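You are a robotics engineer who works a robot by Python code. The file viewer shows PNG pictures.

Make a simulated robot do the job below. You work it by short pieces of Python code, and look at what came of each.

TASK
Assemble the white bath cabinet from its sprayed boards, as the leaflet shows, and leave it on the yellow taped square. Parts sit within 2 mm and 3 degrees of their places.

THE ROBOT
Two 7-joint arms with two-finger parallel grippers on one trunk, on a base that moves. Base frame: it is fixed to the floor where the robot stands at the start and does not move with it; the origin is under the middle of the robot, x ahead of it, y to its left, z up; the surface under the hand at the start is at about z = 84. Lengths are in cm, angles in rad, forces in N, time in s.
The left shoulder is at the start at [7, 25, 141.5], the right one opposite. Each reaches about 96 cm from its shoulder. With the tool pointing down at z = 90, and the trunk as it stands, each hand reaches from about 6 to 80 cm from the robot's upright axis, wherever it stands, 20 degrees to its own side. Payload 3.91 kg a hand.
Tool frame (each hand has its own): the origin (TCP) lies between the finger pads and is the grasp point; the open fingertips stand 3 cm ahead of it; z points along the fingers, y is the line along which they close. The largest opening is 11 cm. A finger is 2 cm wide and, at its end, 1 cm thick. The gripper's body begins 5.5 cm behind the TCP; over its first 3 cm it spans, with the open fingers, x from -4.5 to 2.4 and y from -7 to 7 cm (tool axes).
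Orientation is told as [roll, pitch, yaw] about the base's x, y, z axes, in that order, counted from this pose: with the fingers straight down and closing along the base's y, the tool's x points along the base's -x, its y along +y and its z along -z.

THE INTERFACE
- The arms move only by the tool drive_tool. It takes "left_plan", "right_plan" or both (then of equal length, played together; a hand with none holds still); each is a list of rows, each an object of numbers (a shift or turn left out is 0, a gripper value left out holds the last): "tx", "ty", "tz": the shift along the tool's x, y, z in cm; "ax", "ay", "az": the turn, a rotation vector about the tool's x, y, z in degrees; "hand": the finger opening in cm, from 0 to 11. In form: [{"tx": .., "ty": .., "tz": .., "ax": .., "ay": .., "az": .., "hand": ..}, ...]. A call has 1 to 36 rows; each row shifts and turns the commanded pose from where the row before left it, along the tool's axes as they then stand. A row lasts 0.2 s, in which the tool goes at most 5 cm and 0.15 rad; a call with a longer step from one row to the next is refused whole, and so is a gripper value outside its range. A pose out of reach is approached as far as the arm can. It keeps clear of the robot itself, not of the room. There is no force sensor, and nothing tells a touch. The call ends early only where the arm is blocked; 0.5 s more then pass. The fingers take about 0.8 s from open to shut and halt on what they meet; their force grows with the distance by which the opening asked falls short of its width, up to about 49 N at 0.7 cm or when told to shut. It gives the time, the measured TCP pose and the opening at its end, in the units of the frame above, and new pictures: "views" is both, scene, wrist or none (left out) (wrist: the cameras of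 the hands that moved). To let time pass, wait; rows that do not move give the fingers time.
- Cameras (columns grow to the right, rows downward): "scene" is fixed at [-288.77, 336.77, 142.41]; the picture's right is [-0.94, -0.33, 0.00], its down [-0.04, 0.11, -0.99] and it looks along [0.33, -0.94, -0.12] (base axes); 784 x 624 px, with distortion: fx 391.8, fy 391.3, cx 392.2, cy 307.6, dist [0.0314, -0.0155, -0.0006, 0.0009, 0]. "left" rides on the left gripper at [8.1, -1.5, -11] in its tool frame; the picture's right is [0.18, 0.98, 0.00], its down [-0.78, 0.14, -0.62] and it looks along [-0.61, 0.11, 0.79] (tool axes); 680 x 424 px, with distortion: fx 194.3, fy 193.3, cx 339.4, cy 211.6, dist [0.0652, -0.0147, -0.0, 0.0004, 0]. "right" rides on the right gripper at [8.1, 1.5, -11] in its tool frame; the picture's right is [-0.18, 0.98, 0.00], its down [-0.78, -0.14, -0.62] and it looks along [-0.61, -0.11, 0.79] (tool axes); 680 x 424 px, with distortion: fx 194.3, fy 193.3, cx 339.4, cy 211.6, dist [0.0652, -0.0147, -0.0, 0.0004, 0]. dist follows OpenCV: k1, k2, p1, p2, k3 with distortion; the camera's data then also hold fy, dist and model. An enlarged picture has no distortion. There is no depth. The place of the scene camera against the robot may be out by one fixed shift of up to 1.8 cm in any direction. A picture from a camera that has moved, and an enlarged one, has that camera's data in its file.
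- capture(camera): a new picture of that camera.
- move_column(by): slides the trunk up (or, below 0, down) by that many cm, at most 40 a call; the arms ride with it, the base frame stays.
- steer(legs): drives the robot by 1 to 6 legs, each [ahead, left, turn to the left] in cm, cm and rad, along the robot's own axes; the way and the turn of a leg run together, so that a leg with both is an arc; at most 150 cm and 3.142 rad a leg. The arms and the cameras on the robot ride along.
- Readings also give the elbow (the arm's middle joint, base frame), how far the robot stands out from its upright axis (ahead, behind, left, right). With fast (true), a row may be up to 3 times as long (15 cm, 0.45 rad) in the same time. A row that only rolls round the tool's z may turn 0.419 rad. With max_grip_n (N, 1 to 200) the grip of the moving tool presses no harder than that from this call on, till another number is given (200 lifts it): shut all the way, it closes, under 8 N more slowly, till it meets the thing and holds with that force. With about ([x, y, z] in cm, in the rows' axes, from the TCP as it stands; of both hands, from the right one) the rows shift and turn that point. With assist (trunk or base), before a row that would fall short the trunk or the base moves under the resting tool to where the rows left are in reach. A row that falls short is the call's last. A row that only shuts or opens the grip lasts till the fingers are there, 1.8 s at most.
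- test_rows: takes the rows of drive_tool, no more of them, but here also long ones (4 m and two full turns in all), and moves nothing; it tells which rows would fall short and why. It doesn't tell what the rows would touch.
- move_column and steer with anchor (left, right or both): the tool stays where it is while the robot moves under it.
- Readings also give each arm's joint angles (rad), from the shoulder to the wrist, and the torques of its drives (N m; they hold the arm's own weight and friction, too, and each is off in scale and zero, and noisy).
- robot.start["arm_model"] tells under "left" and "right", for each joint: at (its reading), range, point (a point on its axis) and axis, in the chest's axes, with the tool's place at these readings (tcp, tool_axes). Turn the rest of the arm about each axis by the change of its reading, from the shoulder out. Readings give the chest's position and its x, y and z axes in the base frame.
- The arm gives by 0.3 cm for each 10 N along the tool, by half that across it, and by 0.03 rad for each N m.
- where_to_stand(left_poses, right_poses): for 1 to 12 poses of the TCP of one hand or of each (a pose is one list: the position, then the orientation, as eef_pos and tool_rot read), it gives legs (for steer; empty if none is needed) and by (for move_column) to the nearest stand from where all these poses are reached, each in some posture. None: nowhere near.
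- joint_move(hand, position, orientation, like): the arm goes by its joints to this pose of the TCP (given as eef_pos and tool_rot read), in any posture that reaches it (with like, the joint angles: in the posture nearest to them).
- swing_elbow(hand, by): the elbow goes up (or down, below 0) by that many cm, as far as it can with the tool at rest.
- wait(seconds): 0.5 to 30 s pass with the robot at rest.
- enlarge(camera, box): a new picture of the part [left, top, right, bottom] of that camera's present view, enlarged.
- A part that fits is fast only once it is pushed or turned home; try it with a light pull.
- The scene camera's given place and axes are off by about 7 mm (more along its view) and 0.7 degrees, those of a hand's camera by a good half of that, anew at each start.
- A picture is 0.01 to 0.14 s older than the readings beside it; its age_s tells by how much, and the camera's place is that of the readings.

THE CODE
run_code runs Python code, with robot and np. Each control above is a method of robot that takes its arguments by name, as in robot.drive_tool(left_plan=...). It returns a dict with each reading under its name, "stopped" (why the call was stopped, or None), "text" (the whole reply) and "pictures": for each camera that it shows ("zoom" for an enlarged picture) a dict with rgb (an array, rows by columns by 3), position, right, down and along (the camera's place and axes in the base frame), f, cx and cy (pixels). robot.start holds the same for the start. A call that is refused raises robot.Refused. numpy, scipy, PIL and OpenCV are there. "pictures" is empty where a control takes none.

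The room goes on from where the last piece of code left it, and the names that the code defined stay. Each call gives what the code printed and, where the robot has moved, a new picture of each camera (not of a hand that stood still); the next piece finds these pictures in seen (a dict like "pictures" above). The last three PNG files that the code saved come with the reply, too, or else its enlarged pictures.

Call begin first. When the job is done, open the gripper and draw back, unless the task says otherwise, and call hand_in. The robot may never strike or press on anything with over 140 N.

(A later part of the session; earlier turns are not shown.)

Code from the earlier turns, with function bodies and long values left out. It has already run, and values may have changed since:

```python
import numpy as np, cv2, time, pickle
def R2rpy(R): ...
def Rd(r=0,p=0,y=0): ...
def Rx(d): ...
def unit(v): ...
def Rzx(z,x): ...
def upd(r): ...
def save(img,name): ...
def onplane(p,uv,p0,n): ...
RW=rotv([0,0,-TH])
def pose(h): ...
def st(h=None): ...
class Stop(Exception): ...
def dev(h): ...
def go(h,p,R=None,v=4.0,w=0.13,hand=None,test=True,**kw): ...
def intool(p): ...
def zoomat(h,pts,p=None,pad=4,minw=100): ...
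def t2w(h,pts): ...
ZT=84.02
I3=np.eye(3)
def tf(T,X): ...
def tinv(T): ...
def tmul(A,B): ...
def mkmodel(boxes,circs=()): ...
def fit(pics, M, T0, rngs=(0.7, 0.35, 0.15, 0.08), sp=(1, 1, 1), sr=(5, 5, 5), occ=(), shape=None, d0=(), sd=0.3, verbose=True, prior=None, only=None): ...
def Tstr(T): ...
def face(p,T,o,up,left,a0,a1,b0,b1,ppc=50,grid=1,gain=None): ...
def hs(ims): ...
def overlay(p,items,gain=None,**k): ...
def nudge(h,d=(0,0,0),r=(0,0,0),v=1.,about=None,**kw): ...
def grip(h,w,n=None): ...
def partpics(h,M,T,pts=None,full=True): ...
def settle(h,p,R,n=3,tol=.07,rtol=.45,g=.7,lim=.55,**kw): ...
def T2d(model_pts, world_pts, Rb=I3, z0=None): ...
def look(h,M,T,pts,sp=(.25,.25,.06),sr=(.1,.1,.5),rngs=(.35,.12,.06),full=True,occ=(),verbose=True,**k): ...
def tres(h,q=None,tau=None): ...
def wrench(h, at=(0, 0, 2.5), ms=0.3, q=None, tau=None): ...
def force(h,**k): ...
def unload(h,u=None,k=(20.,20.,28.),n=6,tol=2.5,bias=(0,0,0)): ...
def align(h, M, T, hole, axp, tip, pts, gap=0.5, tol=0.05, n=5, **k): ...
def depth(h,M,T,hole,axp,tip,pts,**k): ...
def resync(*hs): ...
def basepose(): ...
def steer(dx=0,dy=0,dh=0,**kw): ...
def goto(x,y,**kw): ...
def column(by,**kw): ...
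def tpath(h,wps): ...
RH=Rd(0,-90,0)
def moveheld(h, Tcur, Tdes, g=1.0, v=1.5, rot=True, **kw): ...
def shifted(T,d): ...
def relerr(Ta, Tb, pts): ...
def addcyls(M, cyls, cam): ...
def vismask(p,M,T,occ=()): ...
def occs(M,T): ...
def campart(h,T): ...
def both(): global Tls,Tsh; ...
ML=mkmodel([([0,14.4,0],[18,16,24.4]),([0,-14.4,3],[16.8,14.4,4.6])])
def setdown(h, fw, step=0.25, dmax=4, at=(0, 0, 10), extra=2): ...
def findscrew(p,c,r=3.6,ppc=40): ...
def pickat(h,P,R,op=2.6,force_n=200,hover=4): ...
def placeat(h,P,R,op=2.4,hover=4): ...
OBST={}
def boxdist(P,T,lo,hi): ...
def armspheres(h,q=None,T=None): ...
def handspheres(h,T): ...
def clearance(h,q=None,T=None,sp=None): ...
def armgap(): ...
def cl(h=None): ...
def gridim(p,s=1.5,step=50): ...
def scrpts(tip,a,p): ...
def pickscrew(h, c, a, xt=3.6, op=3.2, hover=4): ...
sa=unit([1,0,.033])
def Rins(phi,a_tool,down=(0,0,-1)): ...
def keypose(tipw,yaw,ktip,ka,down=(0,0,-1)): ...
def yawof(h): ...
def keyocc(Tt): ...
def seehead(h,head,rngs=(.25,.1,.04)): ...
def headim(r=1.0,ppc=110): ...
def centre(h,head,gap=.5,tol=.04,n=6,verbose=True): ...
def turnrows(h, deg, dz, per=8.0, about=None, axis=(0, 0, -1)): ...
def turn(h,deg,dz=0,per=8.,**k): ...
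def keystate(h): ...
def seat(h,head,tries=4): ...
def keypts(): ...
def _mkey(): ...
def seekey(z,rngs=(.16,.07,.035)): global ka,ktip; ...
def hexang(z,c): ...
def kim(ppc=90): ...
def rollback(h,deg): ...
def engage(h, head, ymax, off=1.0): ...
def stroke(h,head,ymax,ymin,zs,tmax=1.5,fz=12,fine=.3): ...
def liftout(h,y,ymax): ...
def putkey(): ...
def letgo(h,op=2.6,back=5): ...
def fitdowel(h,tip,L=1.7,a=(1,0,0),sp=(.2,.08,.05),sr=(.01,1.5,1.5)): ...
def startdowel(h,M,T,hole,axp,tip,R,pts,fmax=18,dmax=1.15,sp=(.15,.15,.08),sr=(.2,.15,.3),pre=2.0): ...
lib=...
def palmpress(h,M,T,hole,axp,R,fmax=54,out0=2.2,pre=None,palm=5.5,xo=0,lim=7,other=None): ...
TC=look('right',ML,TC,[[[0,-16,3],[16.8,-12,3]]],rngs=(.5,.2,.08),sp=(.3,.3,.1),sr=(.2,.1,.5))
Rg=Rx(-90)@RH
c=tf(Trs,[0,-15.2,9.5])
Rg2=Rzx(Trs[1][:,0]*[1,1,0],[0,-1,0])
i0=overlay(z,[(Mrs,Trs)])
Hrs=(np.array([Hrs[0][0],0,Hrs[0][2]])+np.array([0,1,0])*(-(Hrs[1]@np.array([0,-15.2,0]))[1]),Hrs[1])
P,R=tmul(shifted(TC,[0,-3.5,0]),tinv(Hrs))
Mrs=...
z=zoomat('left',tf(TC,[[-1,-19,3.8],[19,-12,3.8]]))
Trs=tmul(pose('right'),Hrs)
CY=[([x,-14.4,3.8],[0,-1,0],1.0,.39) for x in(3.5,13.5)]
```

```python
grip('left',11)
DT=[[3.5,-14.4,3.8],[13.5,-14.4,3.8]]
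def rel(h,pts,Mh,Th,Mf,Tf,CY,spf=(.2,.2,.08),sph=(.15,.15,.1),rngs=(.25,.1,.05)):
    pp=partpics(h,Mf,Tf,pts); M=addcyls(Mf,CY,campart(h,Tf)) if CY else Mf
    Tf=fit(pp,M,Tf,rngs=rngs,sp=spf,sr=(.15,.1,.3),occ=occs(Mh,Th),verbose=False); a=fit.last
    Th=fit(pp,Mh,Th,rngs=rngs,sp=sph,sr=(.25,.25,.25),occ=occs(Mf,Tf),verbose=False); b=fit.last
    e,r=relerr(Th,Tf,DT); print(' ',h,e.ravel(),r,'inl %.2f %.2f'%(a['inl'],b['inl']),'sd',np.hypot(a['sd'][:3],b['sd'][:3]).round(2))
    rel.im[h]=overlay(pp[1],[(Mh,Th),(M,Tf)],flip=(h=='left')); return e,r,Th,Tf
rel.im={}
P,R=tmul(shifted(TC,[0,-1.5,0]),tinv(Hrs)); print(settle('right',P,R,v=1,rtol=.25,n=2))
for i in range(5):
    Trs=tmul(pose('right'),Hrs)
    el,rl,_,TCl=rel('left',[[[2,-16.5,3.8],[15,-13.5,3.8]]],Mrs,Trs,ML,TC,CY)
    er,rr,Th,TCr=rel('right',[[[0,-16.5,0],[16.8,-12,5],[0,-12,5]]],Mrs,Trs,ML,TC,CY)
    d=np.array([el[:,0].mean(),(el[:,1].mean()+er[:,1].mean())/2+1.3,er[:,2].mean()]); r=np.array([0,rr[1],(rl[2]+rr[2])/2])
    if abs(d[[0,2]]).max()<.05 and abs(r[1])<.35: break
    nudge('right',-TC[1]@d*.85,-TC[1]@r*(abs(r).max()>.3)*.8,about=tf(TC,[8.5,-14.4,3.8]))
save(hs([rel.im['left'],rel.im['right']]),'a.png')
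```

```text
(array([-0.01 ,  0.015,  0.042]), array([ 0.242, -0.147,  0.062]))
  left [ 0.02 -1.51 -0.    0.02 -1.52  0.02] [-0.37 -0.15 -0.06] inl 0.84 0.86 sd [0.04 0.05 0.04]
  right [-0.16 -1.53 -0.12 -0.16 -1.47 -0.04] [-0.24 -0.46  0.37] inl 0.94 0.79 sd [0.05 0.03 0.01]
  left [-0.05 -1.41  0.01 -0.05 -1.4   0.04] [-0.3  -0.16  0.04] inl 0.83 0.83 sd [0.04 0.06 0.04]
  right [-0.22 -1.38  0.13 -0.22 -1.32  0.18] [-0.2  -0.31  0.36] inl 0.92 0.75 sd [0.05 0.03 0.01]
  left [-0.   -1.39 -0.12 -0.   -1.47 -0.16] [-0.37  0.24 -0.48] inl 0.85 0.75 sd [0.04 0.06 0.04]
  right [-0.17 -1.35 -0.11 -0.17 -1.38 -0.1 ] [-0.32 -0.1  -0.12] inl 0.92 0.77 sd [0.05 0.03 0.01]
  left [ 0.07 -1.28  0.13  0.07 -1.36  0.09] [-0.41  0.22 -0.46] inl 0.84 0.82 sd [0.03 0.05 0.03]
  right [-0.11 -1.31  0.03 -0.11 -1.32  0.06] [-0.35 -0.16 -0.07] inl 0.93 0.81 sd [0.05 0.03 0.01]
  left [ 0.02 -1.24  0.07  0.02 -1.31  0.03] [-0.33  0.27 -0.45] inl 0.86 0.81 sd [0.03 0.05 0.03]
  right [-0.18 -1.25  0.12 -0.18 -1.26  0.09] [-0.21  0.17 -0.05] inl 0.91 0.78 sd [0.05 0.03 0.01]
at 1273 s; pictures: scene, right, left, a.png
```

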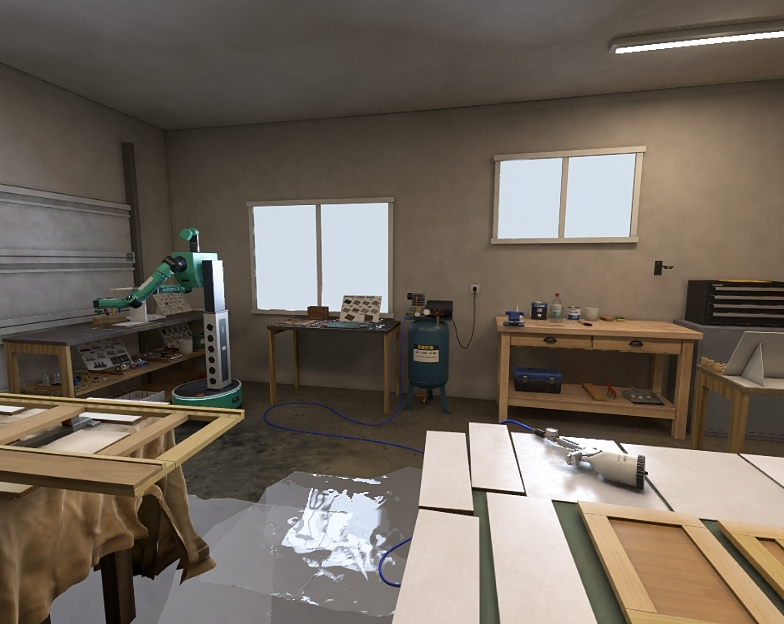

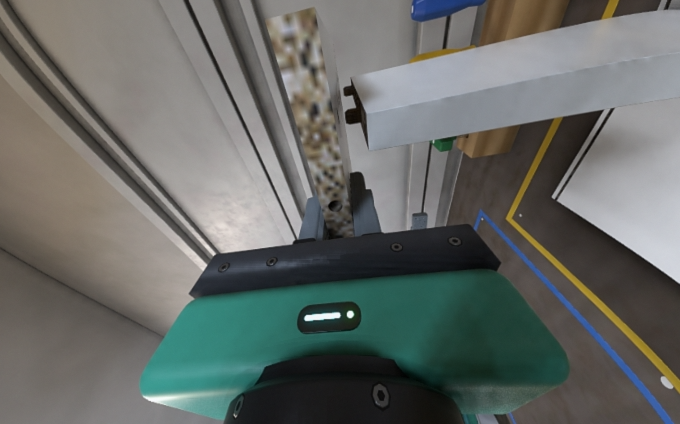

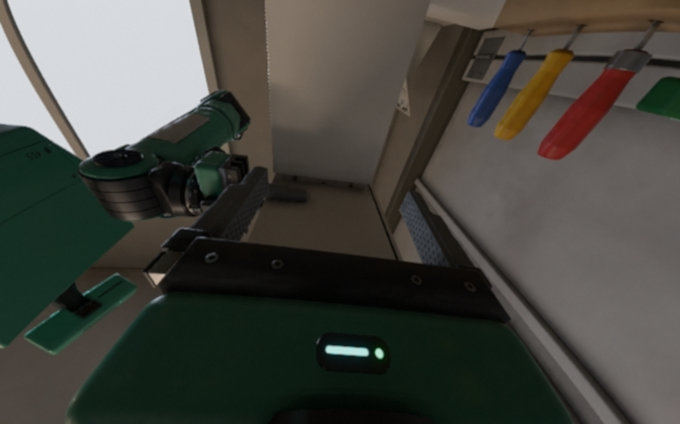

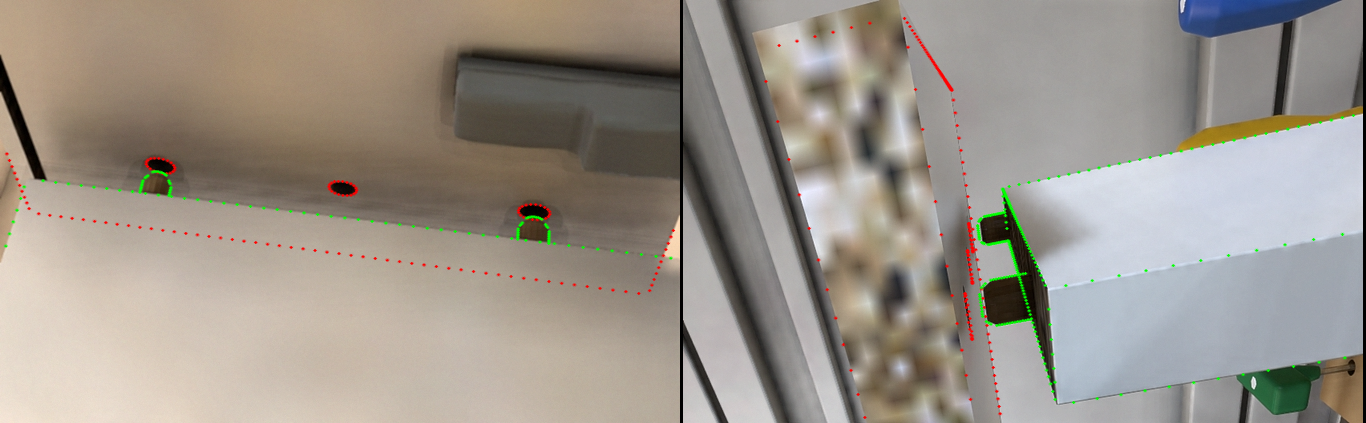

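```python
atp=tf(Hrs,[8.5,-14.4,3.8]); F0,M0_=wrench('right',at=atp,ms=1.5); p0=t2w('right',atp); print(F0.round(1),M0_.round(2))
for i in range(7):
    nudge('right',[0,0,-.2]); F,M=wrench('right',at=atp,ms=1.5); print((t2w('right',atp)-p0).round(2),(F-F0).round(1),(M-M0_).round(2),dev('right')[1].round(1))
    if (F-F0)[2]<-11: break
Trs=tmul(pose('right'),Hrs)
el,rl,_,TCl=rel('left',[[[2,-16.5,3.8],[15,-13.5,3.8]]],Mrs,Trs,ML,TC,None)
z=zoomat('right',tf(TC,[[0,-16.5,0],[16.8,-12,5],[0,-12,5]]))
save(hs([rel.im['left'],overlay(z,[])]),'a.png')
```

```text
[-1.1 -1.7  5.6] [0.44 0.02 0.37]
[ 0.05 -0.05 -0.28] [ 2.   1.9 -2.5] [-0.23 -0.56 -0.47] [-0.3 -0.   0.2]
[ 0.12 -0.12 -0.52] [ 0.7  0.8 -1. ] [-0.05 -0.21 -0.2 ] [-0.3 -0.   0.2]
[ 0.09 -0.02 -0.66] [ 0.1  2.  -2.4] [-0.16 -0.34 -0.45] [-0.3 -0.   0.2]
[ 0.05  0.09 -0.7 ] [ 0.2  0.6 -5.4] [-0.25 -0.66 -0.35] [-0.4 -0.2  0.3]
[ 0.14  0.01 -0.88] [-0.3 -1.8 -8. ] [-0.24 -0.44 -0.1 ] [-0.7 -0.4  0.3]
[ 0.1   0.03 -0.81] [  0.2   1.1 -11.8] [-0.39 -0.81 -0.53] [-0.7 -0.5  0.3]
  left [ 0.03 -0.46  0.02  0.03 -0.6  -0.06] [-0.54  0.47 -0.82] inl 0.98 0.58 sd [0.04 0.09 0.06]
at 1276 s; pictures: scene, right, left, a.png
```

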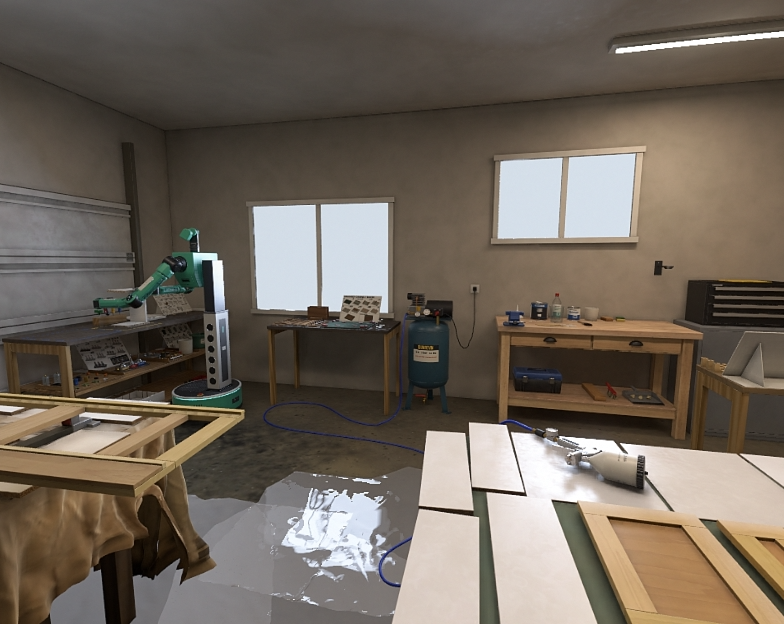

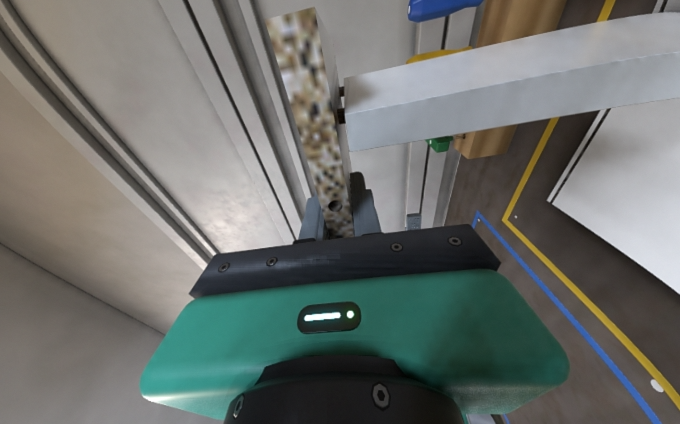

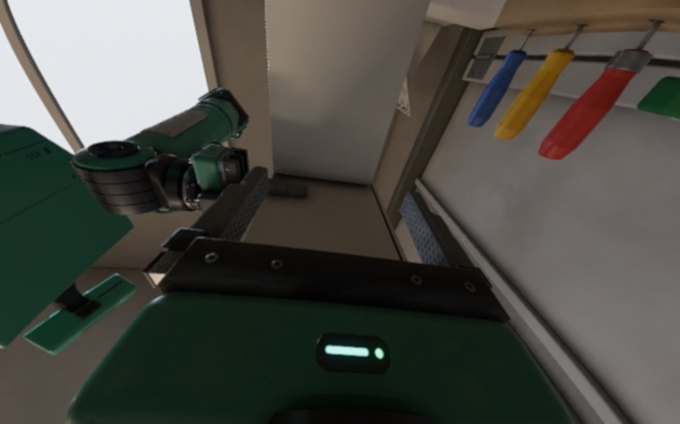

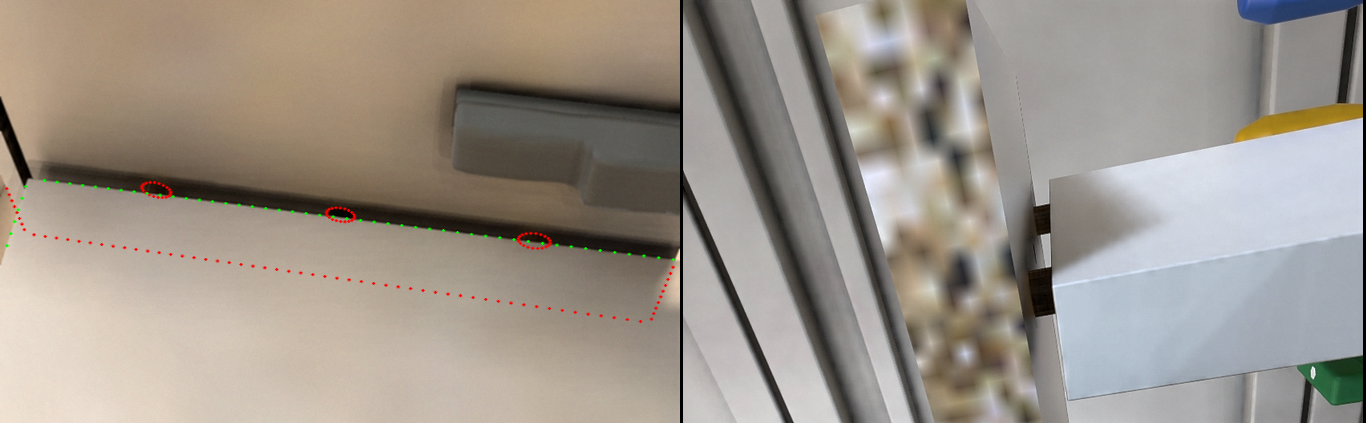

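```python
go('left',[58,100,108]); go('left',[58,98,124],Rd(0,-45,-88),hand=5); Rp=Rd(0,0,-89.3)
pj=tf(TC,[8.5,-16,3.8]); go('left',pj+[0,8,10],Rp); settle('left',pj+[0,0,3+1.2],Rp,v=2,n=2); cl('left')
F0=force('left'); 
for i in range(16):
    nudge('left',[0,0,-.3]); F=force('left')-F0; print('%.2f'%(pose('left')[0][2]-3-pj[2]),F,force('right',at=atp))
    if F[2]<-55: break
z=zoomat('right',tf(TC,[[0,-16.5,0],[16.8,-12,5],[0,-12,5]])); i0=overlay(z,[])
nudge('left',[0,0,4],v=.6); nudge('left',[0,0,3],v=2)
save(i0,'a.png')
```

```text
clear left {'bench': 41.9, 'wall': 33.9, 'tools': 27.1, 'cab': 11.4} arms 7.4
0.80 [-1.5  0.9 -0.1] [-0.3 -2.1 -4.6]
0.43 [-0.5  0.8 -0.2] [-1.8 -2.2 -4.3]
0.57 [-2.6  1.2 -5.3] [-1.8 -2.  -3.9]
0.26 [-1.   0.8 -9.4] [-1.1 -1.7 -2.7]
0.34 [ -1.6   0.  -14. ] [-1.2 -2.4 -1.5]
0.22 [ -1.2  -0.2 -18.1] [-1.4 -2.1 -0.8]
0.19 [  1.3  -0.2 -22.5] [-4.  -1.7  1.1]
0.17 [  2.2  -0.6 -28.5] [-3.9 -2.3  2.8]
-0.04 [  1.2  -1.4 -32.6] [-4.2 -2.6  3.7]
-0.09 [  0.5  -1.5 -36.7] [-5.5 -2.6  5.2]
0.09 [  0.8   1.4 -42.6] [-7.  -2.9  6.6]
0.09 [ -0.8  -1.7 -49.2] [-6.5 -2.6  5.9]
0.09 [  0.7  -3.3 -55.2] [-6.6 -2.1  6.1]
at 1294 s; pictures: scene, right, left, a.png
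```

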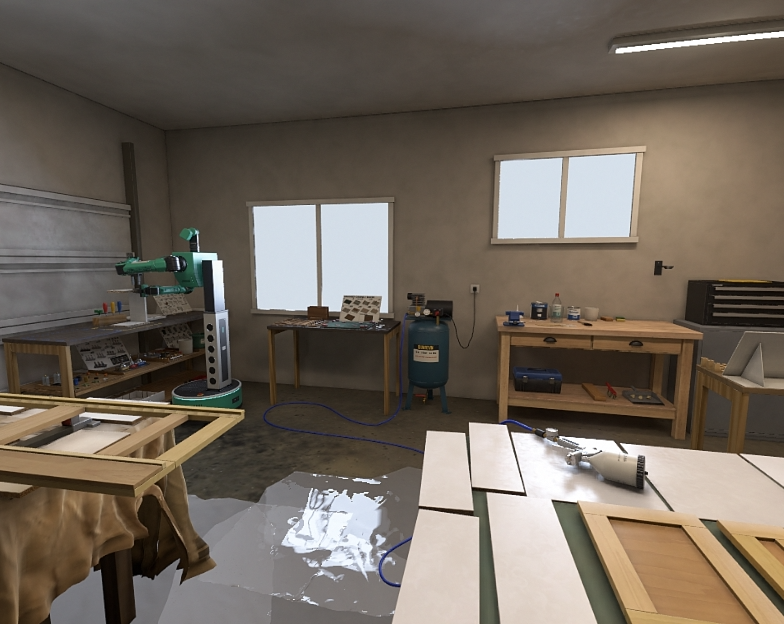

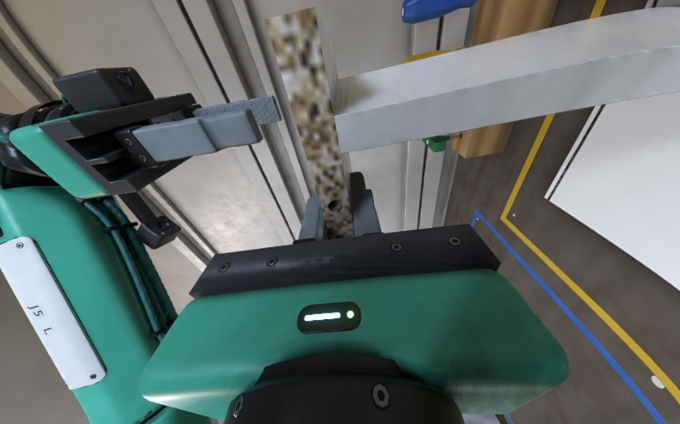

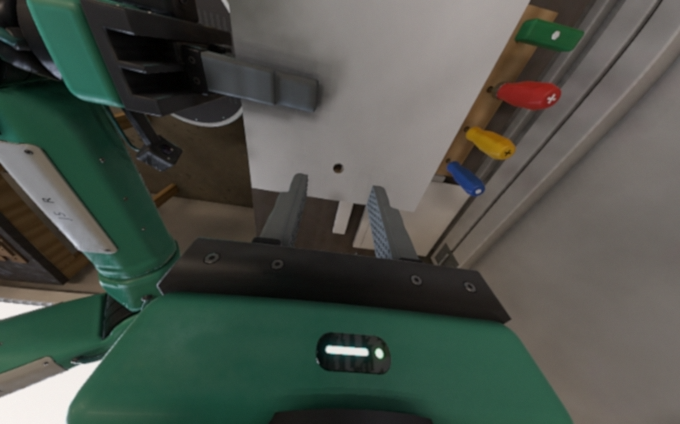

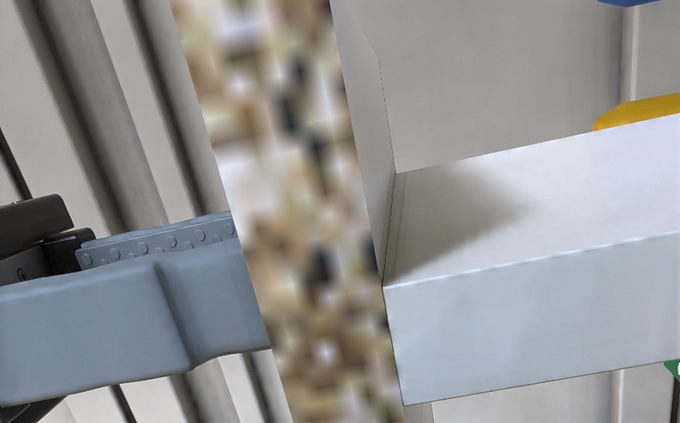

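```python
print(unload('right',n=3)); grip('right',5); nudge('right',[-9,0,0],v=2)
MU=mkmodel([([0,14.4,0],[18,16,24.4]),([0,-14.4,3],[16.8,14.4,4.6]),([0,-16,0],[18,-14.4,24.4])]); OBST['cab']=occs(MU,TC)
go('left',[52,85,130]); go('left',[40,106,120],Rd(0,0,-30))
go('right',[40,50,112],RH); go('right',[42,36,104],Rd(0,0,0)); cl()
goto(-3,42); cl(); column(-3)
go('right',[50,-12,98],Rd(0,0,40),hand=5); cl('right')
lib = r'''
def pickscrew(h,c,a,xt=3.6,op=3.2,hover=4):
    a=unit([a[0],a[1],0]); c=np.array([c[0],c[1],ZT+.4]); R=Rzx([0,0,-1],a)
    P=c+a*2.5-a*xt; P[2]=ZT+3+hover; go(h,P-a*1.5,R,hand=op+2.5); cl(h)
    z=zoomat(h,[c+a*3.8,c-a*3.8]); s,im=findscrew(z,c); pickscrew.im=im; print(s)
    if s is None or abs(s['L']-5.1)>.35 or s['a']@a<.9: raise Stop('screw not found')
    a=s['a']; R=Rzx([0,0,-1],a); P=s['tip']-a*xt; P[2]=ZT+3.0
    go(h,P+[0,0,2],R,hand=op,v=2); settle(h,P+[0,0,.5],R,n=2,v=1); nudge(h,P-pose(h)[0],v=.4); Pm,Rm=pose(h)
    pickscrew.tip=Rm.T@(np.array([*s['tip'][:2],ZT+.34])-Pm); pickscrew.tip[1]=0; F=force(h)
    o=grip(h,0,200); print('opening',o,'tip in tool',pickscrew.tip,F); nudge(h,[0,0,1.5],v=.7)
    z=intool(zoomat(h,t2w(h,[[-1,0,2.6],[4.3,0,2.6]]))); pickscrew.im=hs([im,overlay(z,[scrpts(pickscrew.tip,[1,0,.03],z)])])
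'''
open('lib33.py','w').write(lib); exec(lib)
try: pickscrew('right',[49.9,-23],[-.68,-.73,0])
finally: save(pickscrew.im,'a.png')
```

```text
[ 1.4 -0.6 -1.2]
left hand would fall short: row 7, 8 (row 7: joint 3, 7 at its end (1 is at the shoulder); short by 2.7 cm and 0.105 rad; another posture of the arm reaches the last pose; with assist the robot looks for a place from which the rows are in reach)
Traceback (most recent call last):
  File "code95", line 3, in <module>
    go('left',[52,85,130]); go('left',[40,106,120],Rd(0,0,-30))
                            ~~^^^^^^^^^^^^^^^^^^^^^^^^^^^^^^^^^
Stop: reach
at 1300 s; pictures: scene, right, left
```

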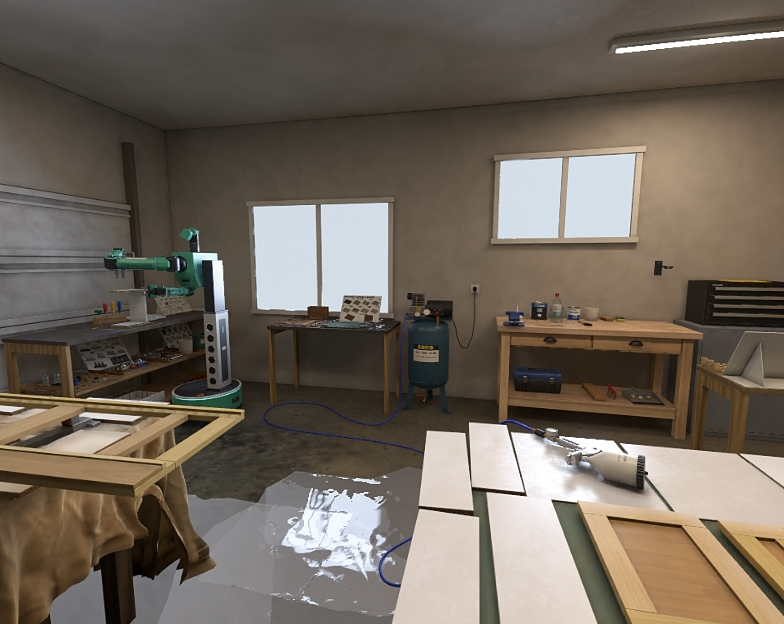

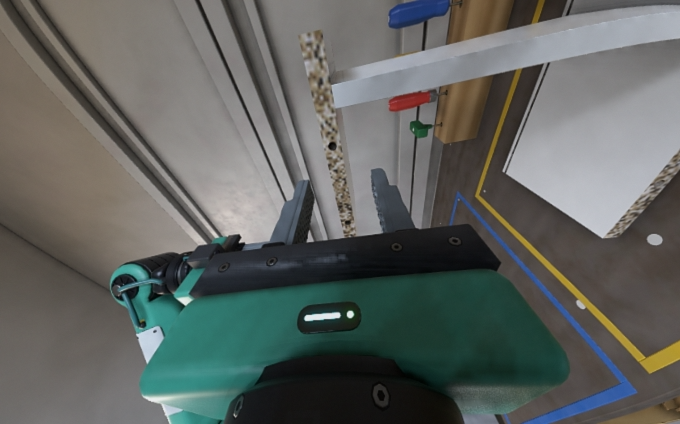

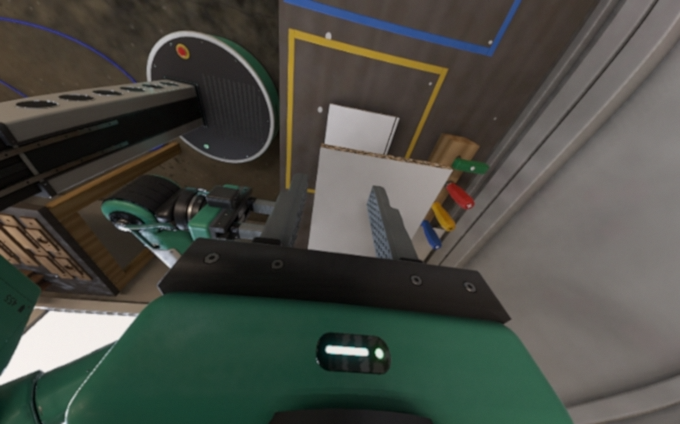

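```python
st('left')
lib = r'''
def jmove(h,p,R,like=None):
    kw={} if like is None else dict(like=[float(x) for x in like])
    r=upd(robot.joint_move(hand=h,position=[float(x) for x in RW.T@np.array(p,float)],orientation=[float(x) for x in R2rpy(RW.T@R)],**kw))
    resync(h)
    if r['stopped']: print('STOPPED',r['stopped']); st(h); raise Stop(r['stopped'])
'''
open('lib34.py','w').write(lib); exec(lib)
go('right',[40,50,112],RH); go('right',[42,36,104],Rd(0,0,0))
go('left',[42,116,128],Rd(0,0,-90)); st('left')
jmove('left',[42,116,126],Rd(0,0,-40),like=[1.3,1.2,-1.5,1.8,1.5,-1.6,-.3]); st('left'); cl()
```

```text
left pos [ 51.84  85.02 129.99] rpy [  0.1  -0.2 -89.4] open 4.98 q [ 1.59  0.79 -1.35  1.72 -1.52  1.8   2.51] elb [ 28. 113. 140.]
chest [ -7.6  60.5 139.3] head 0.2 t 1299.6 stopped None
left pos [ 41.99 115.97 128.13] rpy [  0.1   0.2 -89.8] open 4.98 q [ 1.49  1.42 -1.28  1.72 -1.56  1.78  1.87] elb [  7. 125. 139.]
chest [ -7.8  60.3 139.7] head 0.2 t 1308.6 stopped None
left pos [ 42.   116.08 126.04] rpy [ -0.1   0.1 -39.8] open 4.98 q [ 1.58  1.43 -1.42  1.73  1.6  -1.73 -0.4 ] elb [  6. 125. 139.]
chest [ -7.7  60.4 138.9] head 0.2 t 1315.2 stopped None
 clear left {'bench': 47.7, 'wall': 50.1, 'tools': 53.8, 'cab': 30.6} arms 37.0
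 clear right {'bench': 25.7, 'wall': 39.7, 'tools': 37.5, 'cab': 17.7} arms 37.0
at 1315 s; pictures: scene, right, left
```

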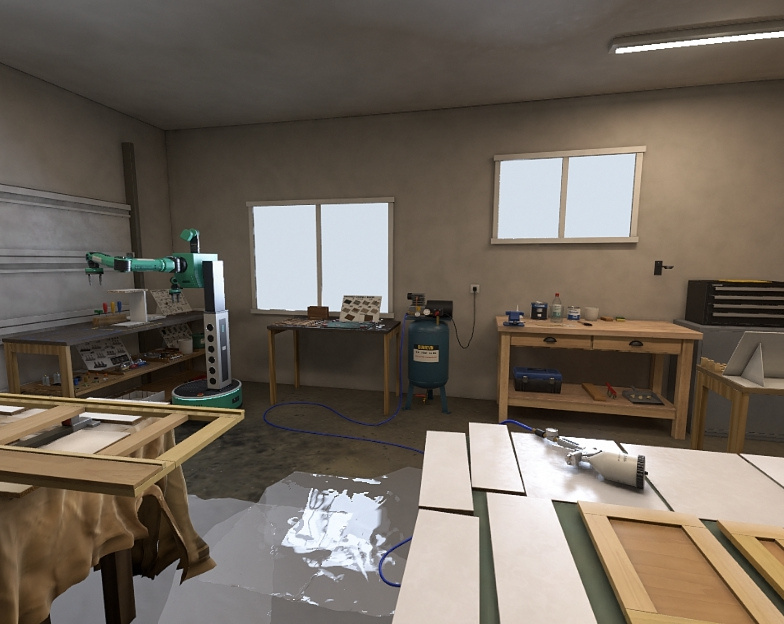

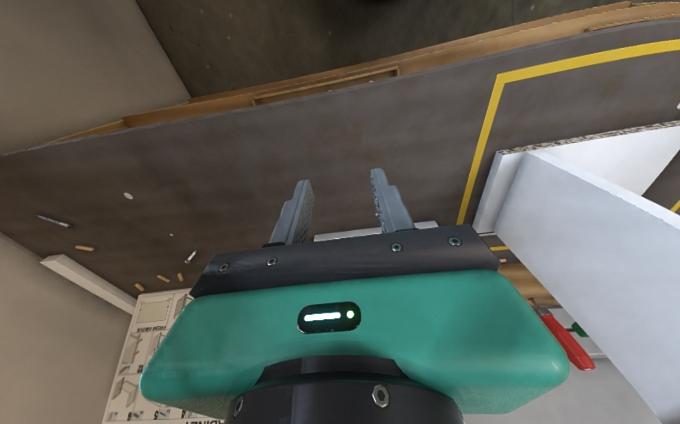

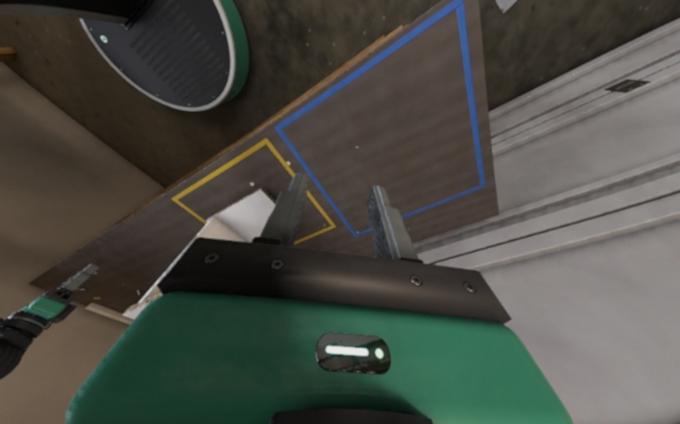

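```python
goto(-3,43); cl(); column(-3)
go('right',[50,-12,98],Rd(0,0,40),hand=5); cl('right')
lib = r'''
def pickscrew(h,c,a,xt=3.6,op=3.2,hover=4):
    a=unit([a[0],a[1],0]); c=np.array([c[0],c[1],ZT+.4]); R=Rzx([0,0,-1],a)
    P=c+a*2.5-a*xt; P[2]=ZT+3+hover; go(h,P-a*1.5,R,hand=op+2.5); cl(h)
    z=zoomat(h,[c+a*3.8,c-a*3.8]); s,im=findscrew(z,c); pickscrew.im=im; print(s)
    if s is None or abs(s['L']-5.1)>.35 or s['a']@a<.9: raise Stop('screw not found')
    a=s['a']; R=Rzx([0,0,-1],a); P=s['tip']-a*xt; P[2]=ZT+3.0
    go(h,P+[0,0,2],R,hand=op,v=2); settle(h,P+[0,0,.5],R,n=2,v=1); nudge(h,P-pose(h)[0],v=.4); Pm,Rm=pose(h)
    pickscrew.tip=Rm.T@(np.array([*s['tip'][:2],ZT+.34])-Pm); pickscrew.tip[1]=0; F=force(h)
    o=grip(h,0,200); print('opening',o,'tip in tool',pickscrew.tip,F); nudge(h,[0,0,1.5],v=.7)
    z=intool(zoomat(h,t2w(h,[[-1,0,2.6],[4.3,0,2.6]]))); pickscrew.im=hs([im,overlay(z,[scrpts(pickscrew.tip,[1,0,.03],z)])])
'''
open('lib33.py','w').write(lib); exec(lib)
try: pickscrew('right',[49.9,-23],[-.68,-.73,0])
finally: save(pickscrew.im,'a.png')
```

```text
base [-2.896 43.176  0.002] None
 clear left {'bench': 47.8, 'wall': 44.2, 'tools': 41.6, 'cab': 18.0} arms 37.0
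 clear right {'bench': 25.8, 'wall': 22.4, 'tools': 42.6, 'cab': 34.2} arms 37.0
chest z 136.43 None
 clear right {'bench': 19.3, 'wall': 13.1, 'tools': 68.3, 'cab': 58.7} arms 37.0
 clear right {'bench': 12.3, 'wall': 10.1, 'tools': 76.3, 'cab': 58.6} arms 37.0
{'tip': array([ 48.26 , -24.763,  84.44 ]), 'head': array([ 51.766, -20.787,  84.44 ]), 'c': array([ 50.013, -22.775,  84.44 ]), 'a': array([-0.661, -0.75 ,  0.   ]), 'L': np.float64(5.300715167363969)}
opening 0.55 tip in tool [3.756 0.    2.797] [-0.4 -0.5 -0.9]
at 1328 s; pictures: scene, right, left, a.png
```

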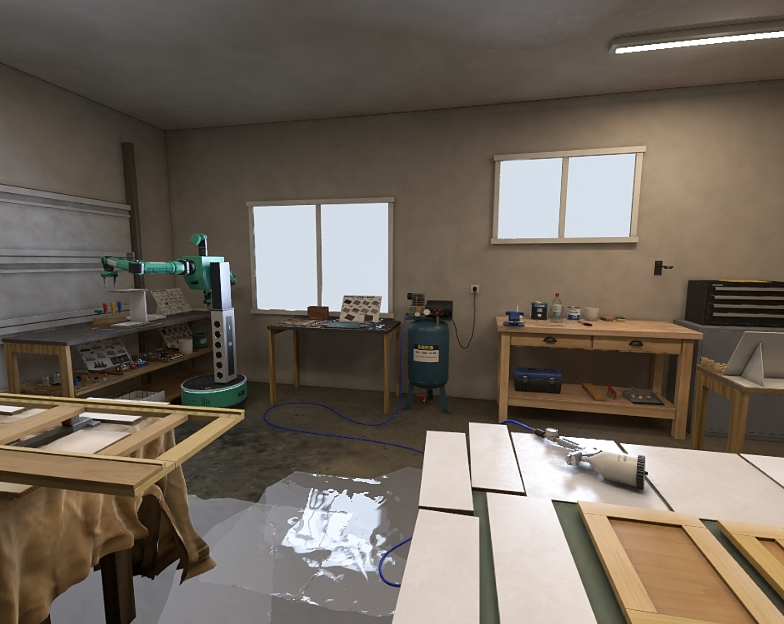

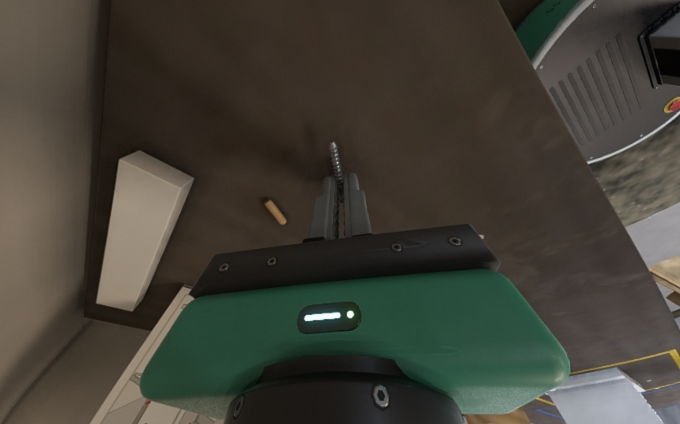

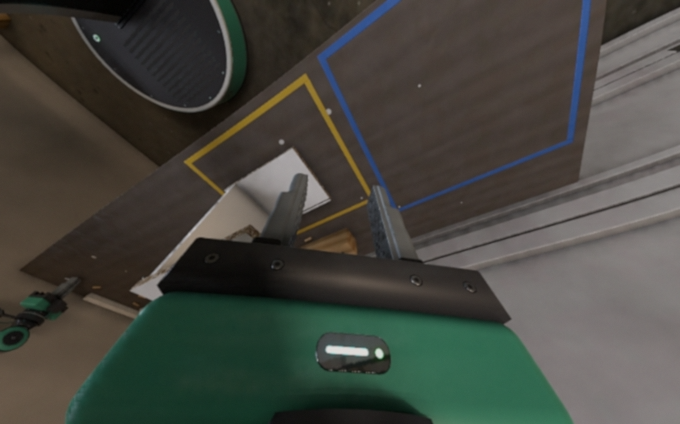

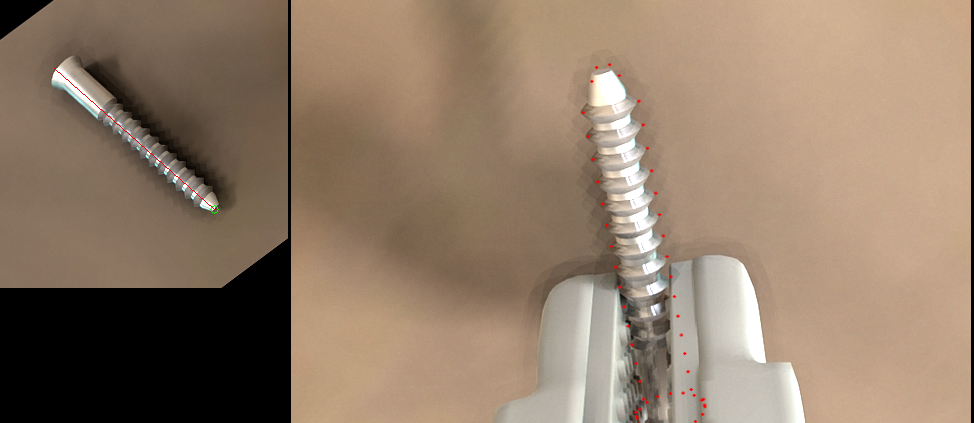

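```python
lib = r'''
def dropscrew(h,M,T,hole,axp,tip,R,pts,sp=(.15,.15,.08),sr=(.2,.15,.3)):
    axp=np.array(axp,float); u=T[1]@axp
    go(h,tf(T,hole)-u*2.5-R@tip,R); cl(h)
    T=look(h,M,T,pts,rngs=(.7,.25,.1,.06),sp=np.array(sp)*2.5,sr=np.array(sr)*[1,1,2]); dropscrew.im=overlay(look.pp[-1],[(M,T)])
    settle(h,tf(T,hole)-u*.7-R@tip,R,n=1,v=.8); F0=force(h,at=tip)
    T,gap=align(h,M,T,hole,axp,tip,pts,gap=.4,tol=.07,sp=sp,sr=sr); out=[]; p0=t2w(h,tip)
    for i in range(14):
        nudge(h,u*.25); F=force(h,at=tip)-F0; d=-gap+(t2w(h,tip)-p0)@u; out.append('%.2f:%.0f'%(d,F@u))
        if F@u>6 or d>2.3: break
    T,d,lat=depth(h,M,T,hole,axp,tip,pts,sp=np.array(sp)*2,sr=sr); print(' '.join(out),'depth',round(d,2),lat,F)
    if d<1.55: raise Stop('screw not in')
    nudge(h,-u*.25); return T
'''
open('lib35.py','w').write(lib); exec(lib)
stip=np.array([3.67,0,2.77])
nudge('right',[0,6,8],v=3); go('right',[50,10,105],Rd(0,-20,50)); goto(-3,52)
Ri=Rins(80,sa); go('right',[56,44,122],Ri); st('right')
hole=np.array([8.5,-16,3.8]); axp=np.array([0,1.,0]); pts=[[[0,-16,0],[18,-14,0],[8.5,-19,3.8]]]
try: TC=dropscrew('right',MU,TC,hole,axp,stip,Ri,pts)
finally: save(dropscrew.im,'a.png')
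letgo('right',3,6); print(Tstr(TC))
```

```text
base [-3.012 51.814  0.001] None
right pos [ 55.93  44.14 121.9 ] rpy [ -4.  -87.9  83.8] open 0.55 q [ 0.57  0.6  -0.55  1.86  1.95 -0.83 -0.96] elb [ 24.   5. 109.]
chest [ -2.   52.  136.3] head 0.0 t 1335.8 stopped None
 clear right {'bench': 19.1, 'wall': 35.7, 'tools': 24.1, 'cab': 6.0} arms 37.0
fit shift [-0.08 -0.22  0.01] rot [ 0.1   0.05 -0.32] sd [0.017 0.051 0.03 ] [0.17 0.08 0.45] n 147 med 0.005 inl 0.97 
  align lat [-0.16  0.   -0.09] gap 0.75 sd [0.01 0.03 0.02] inl 0.90
  align lat [ 0.    0.   -0.04] gap 0.42 sd [0.01 0.03 0.02] inl 0.92
-0.14:0 0.11:-2 0.42:-1 0.55:1 0.95:0 1.23:-0 1.31:1 1.52:1 1.83:2 1.87:5 1.67:10 depth 1.82 [0.02 0.   0.12] [  0.2  -2.3 -10.5]
[ 49.83  59.75 100.04] [-89.88  -0.02   0.61]
at 1348 s; pictures: scene, right, left, a.png
```

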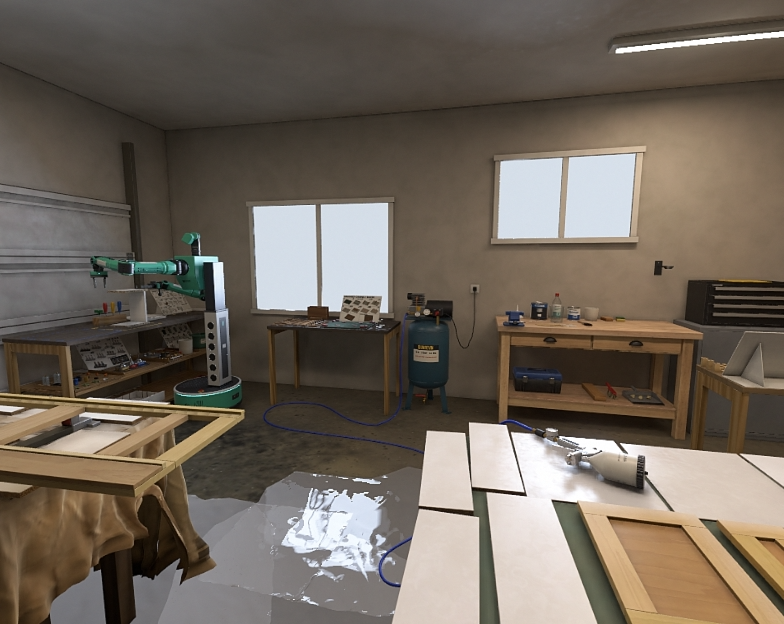

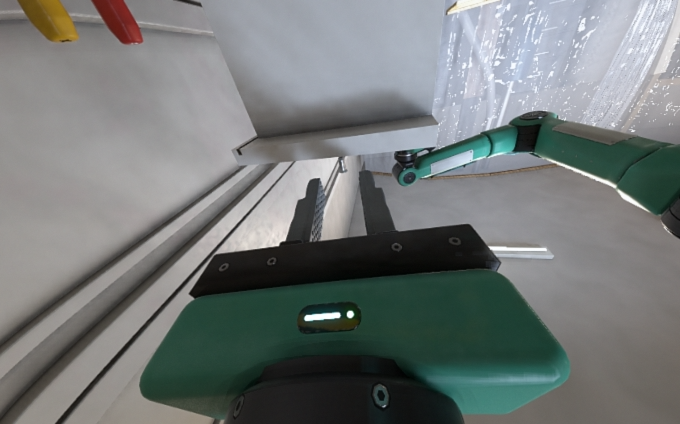

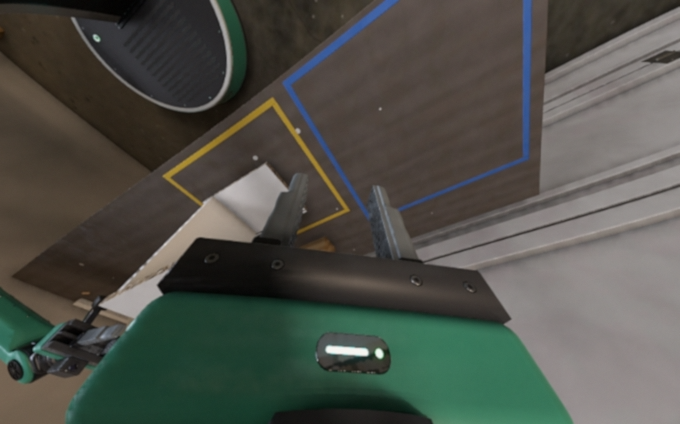

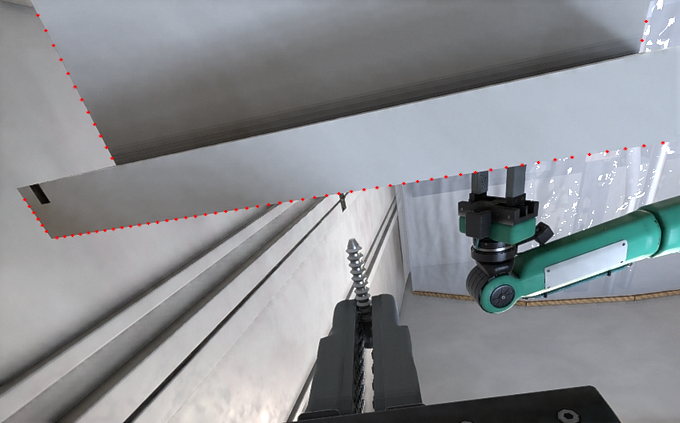

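```python
go('right',[50,42,112],Rins(50,[1,0,0])); go('right',[41,48,104],RH,hand=5); st('right')
go('right',[41,54,101],Rx(-90)@RH); go('right',[41,60,100],Rx(-179.5)@RH); st('right')
go('left',[46,112,124],Rd(0,0,-80))
nudge('right',[-6,-6,0],v=3); goto(5,62); cl()
g=tf(TC,[4.8,0,3.8]); Rg=Rzx(TC[1][:,0]*[1,1,0],[0,0,1]); print(settle('right',g-[11,0,0],Rg,n=2))
TC=look('right',MU,TC,[],rngs=(.6,.25,.1),sp=(.3,.3,.06),sr=(.1,.1,.6)); print(Tstr(TC)); g=tf(TC,[4.8,0,3.8]); Rg=Rzx(TC[1][:,0]*[1,1,0],[0,0,1])
print(settle('right',g,Rg,v=1.5),force('right')); print(grip('right',0,200),force('right')); cl('right'); st('right')
column(-5,anchor='right')
go('left',[74,100,116],Rd(0,0,-90),hand=9); go('left',[82,84,112]); cl('left'); go('left',[84.6,79.2,106]); cl('left')
z=zoomat('left',[[81,78,97.6],[88.5,80.5,97.6],[84.6,79,91]])
save(hs([overlay(z,[]),face(z,(np.array([84.6,79.2,97.6]),I3),[0,0,0],[1,0,0],[0,1,0],-4,4,-2,2,55,.5)]),'a.png')
```

```text
right pos [ 40.89  47.9  103.86] rpy [-71.4 -89.9  71.2] open 5.06 q [-0.37  0.03 -0.67  2.09 -1.49 -0.63  1.23] elb [-8. 27. 99.]
chest [ -2.1  52.  136.3] head 0.0 t 1354.7 stopped None
right pos [40.9  60.   99.95] rpy [-80.3  89.6  99.4] open 5.06 q [-0.27 -0.14 -0.83  1.77 -1.76 -0.78 -1.71] elb [-4. 34. 98.]
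chest [ -2.2  52.1 136.4] head 0.0 t 1360.7 stopped None
base [ 5.032 61.869  0.   ] None
 clear left {'bench': 46.0, 'wall': 37.8, 'tools': 47.8, 'cab': 35.2} arms 32.6
 clear right {'bench': 11.6, 'wall': 62.1, 'tools': 43.1, 'cab': 13.0} arms 32.6
(array([ 0.035, -0.008, -0.065]), array([-0.04 , -0.056, -0.107]))
fit shift [ 0.17  0.17 -0.14] rot [-0.09 -0.11  0.03] sd [0.045 0.01  0.015] [0.05 0.06 0.06] n 362 med 0.019 inl 0.88 
[50.01 59.92 99.91] [-89.97  -0.13   0.65]
(array([0.161, 0.043, 0.02 ]), array([ 0.103,  0.   , -0.072])) [-3.2 -1.6  1.2]
1.58 [ 1.4 -0.9  2.5]
 clear right {'bench': 10.9, 'wall': 50.1, 'tools': 31.1, 'cab': 1.2} arms 36.8
right pos [ 54.88  63.7  100.01] rpy [105.6  90.  -73.6] open 1.58 q [-0.2  -0.07 -0.69  1.82 -1.57 -0.65 -1.79] elb [ 7. 41. 97.]
chest [  6.1  61.9 136.4] head 0.0 t 1370.5 stopped None
chest z 131.61 None
 clear left {'bench': 33.8, 'wall': 10.3, 'tools': 13.8, 'cab': 7.5} arms 31.4
 clear left {'bench': 27.8, 'wall': 7.6, 'tools': 7.9, 'cab': 5.7} arms 28.2
at 1377 s; pictures: scene, right, left, a.png
```

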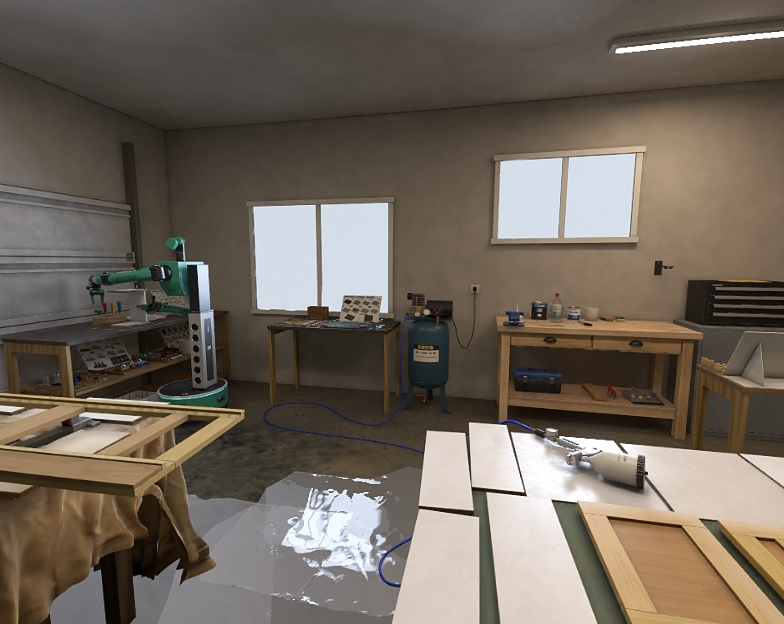

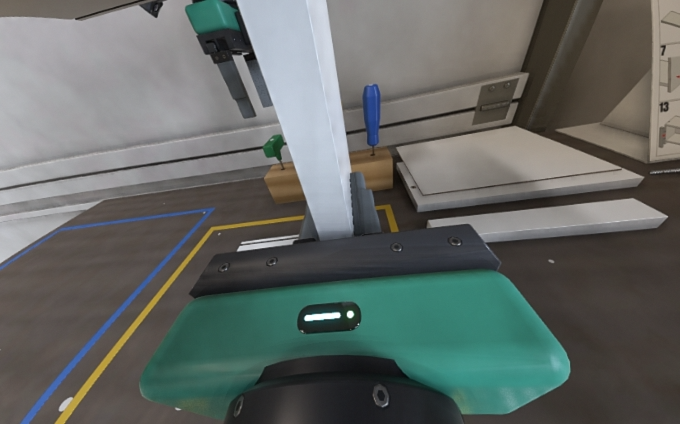

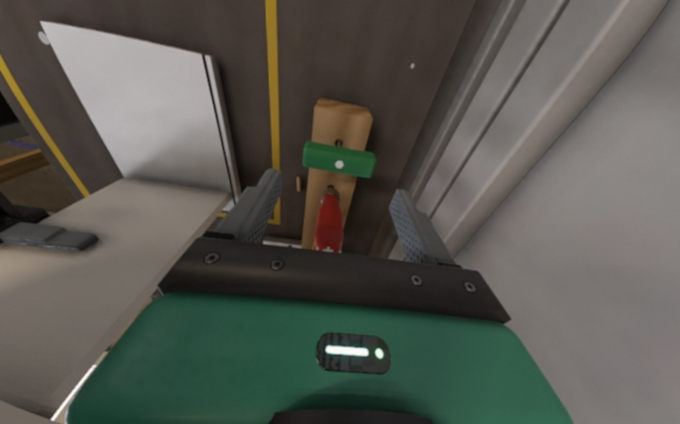

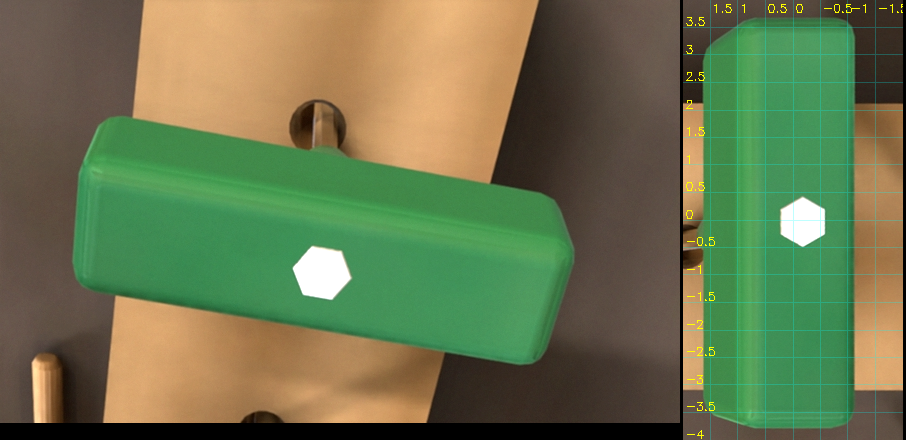

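```python
import inspect,glob
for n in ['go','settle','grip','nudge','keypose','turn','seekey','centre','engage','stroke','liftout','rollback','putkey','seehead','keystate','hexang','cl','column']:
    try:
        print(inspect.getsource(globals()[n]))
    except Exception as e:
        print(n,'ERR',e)
st()
```

```text
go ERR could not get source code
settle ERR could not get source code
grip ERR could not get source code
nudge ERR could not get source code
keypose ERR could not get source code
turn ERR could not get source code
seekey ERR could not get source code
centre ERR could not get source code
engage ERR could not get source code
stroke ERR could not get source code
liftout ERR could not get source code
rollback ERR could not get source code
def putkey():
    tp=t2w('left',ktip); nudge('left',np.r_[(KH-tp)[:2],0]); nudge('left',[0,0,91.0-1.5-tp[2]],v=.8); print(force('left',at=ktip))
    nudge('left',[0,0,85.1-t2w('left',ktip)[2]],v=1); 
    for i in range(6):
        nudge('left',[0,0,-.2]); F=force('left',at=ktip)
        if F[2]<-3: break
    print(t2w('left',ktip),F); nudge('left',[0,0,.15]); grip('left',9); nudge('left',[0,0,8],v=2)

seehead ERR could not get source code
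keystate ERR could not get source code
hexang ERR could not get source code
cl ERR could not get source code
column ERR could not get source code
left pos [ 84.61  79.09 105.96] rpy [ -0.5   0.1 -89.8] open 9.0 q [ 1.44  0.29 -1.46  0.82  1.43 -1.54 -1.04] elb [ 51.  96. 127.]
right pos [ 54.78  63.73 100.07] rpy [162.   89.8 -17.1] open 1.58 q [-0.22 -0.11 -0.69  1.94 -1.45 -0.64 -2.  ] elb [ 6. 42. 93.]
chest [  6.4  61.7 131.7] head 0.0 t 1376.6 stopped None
at 1377 s; pictures: none, as the robot has not moved
```

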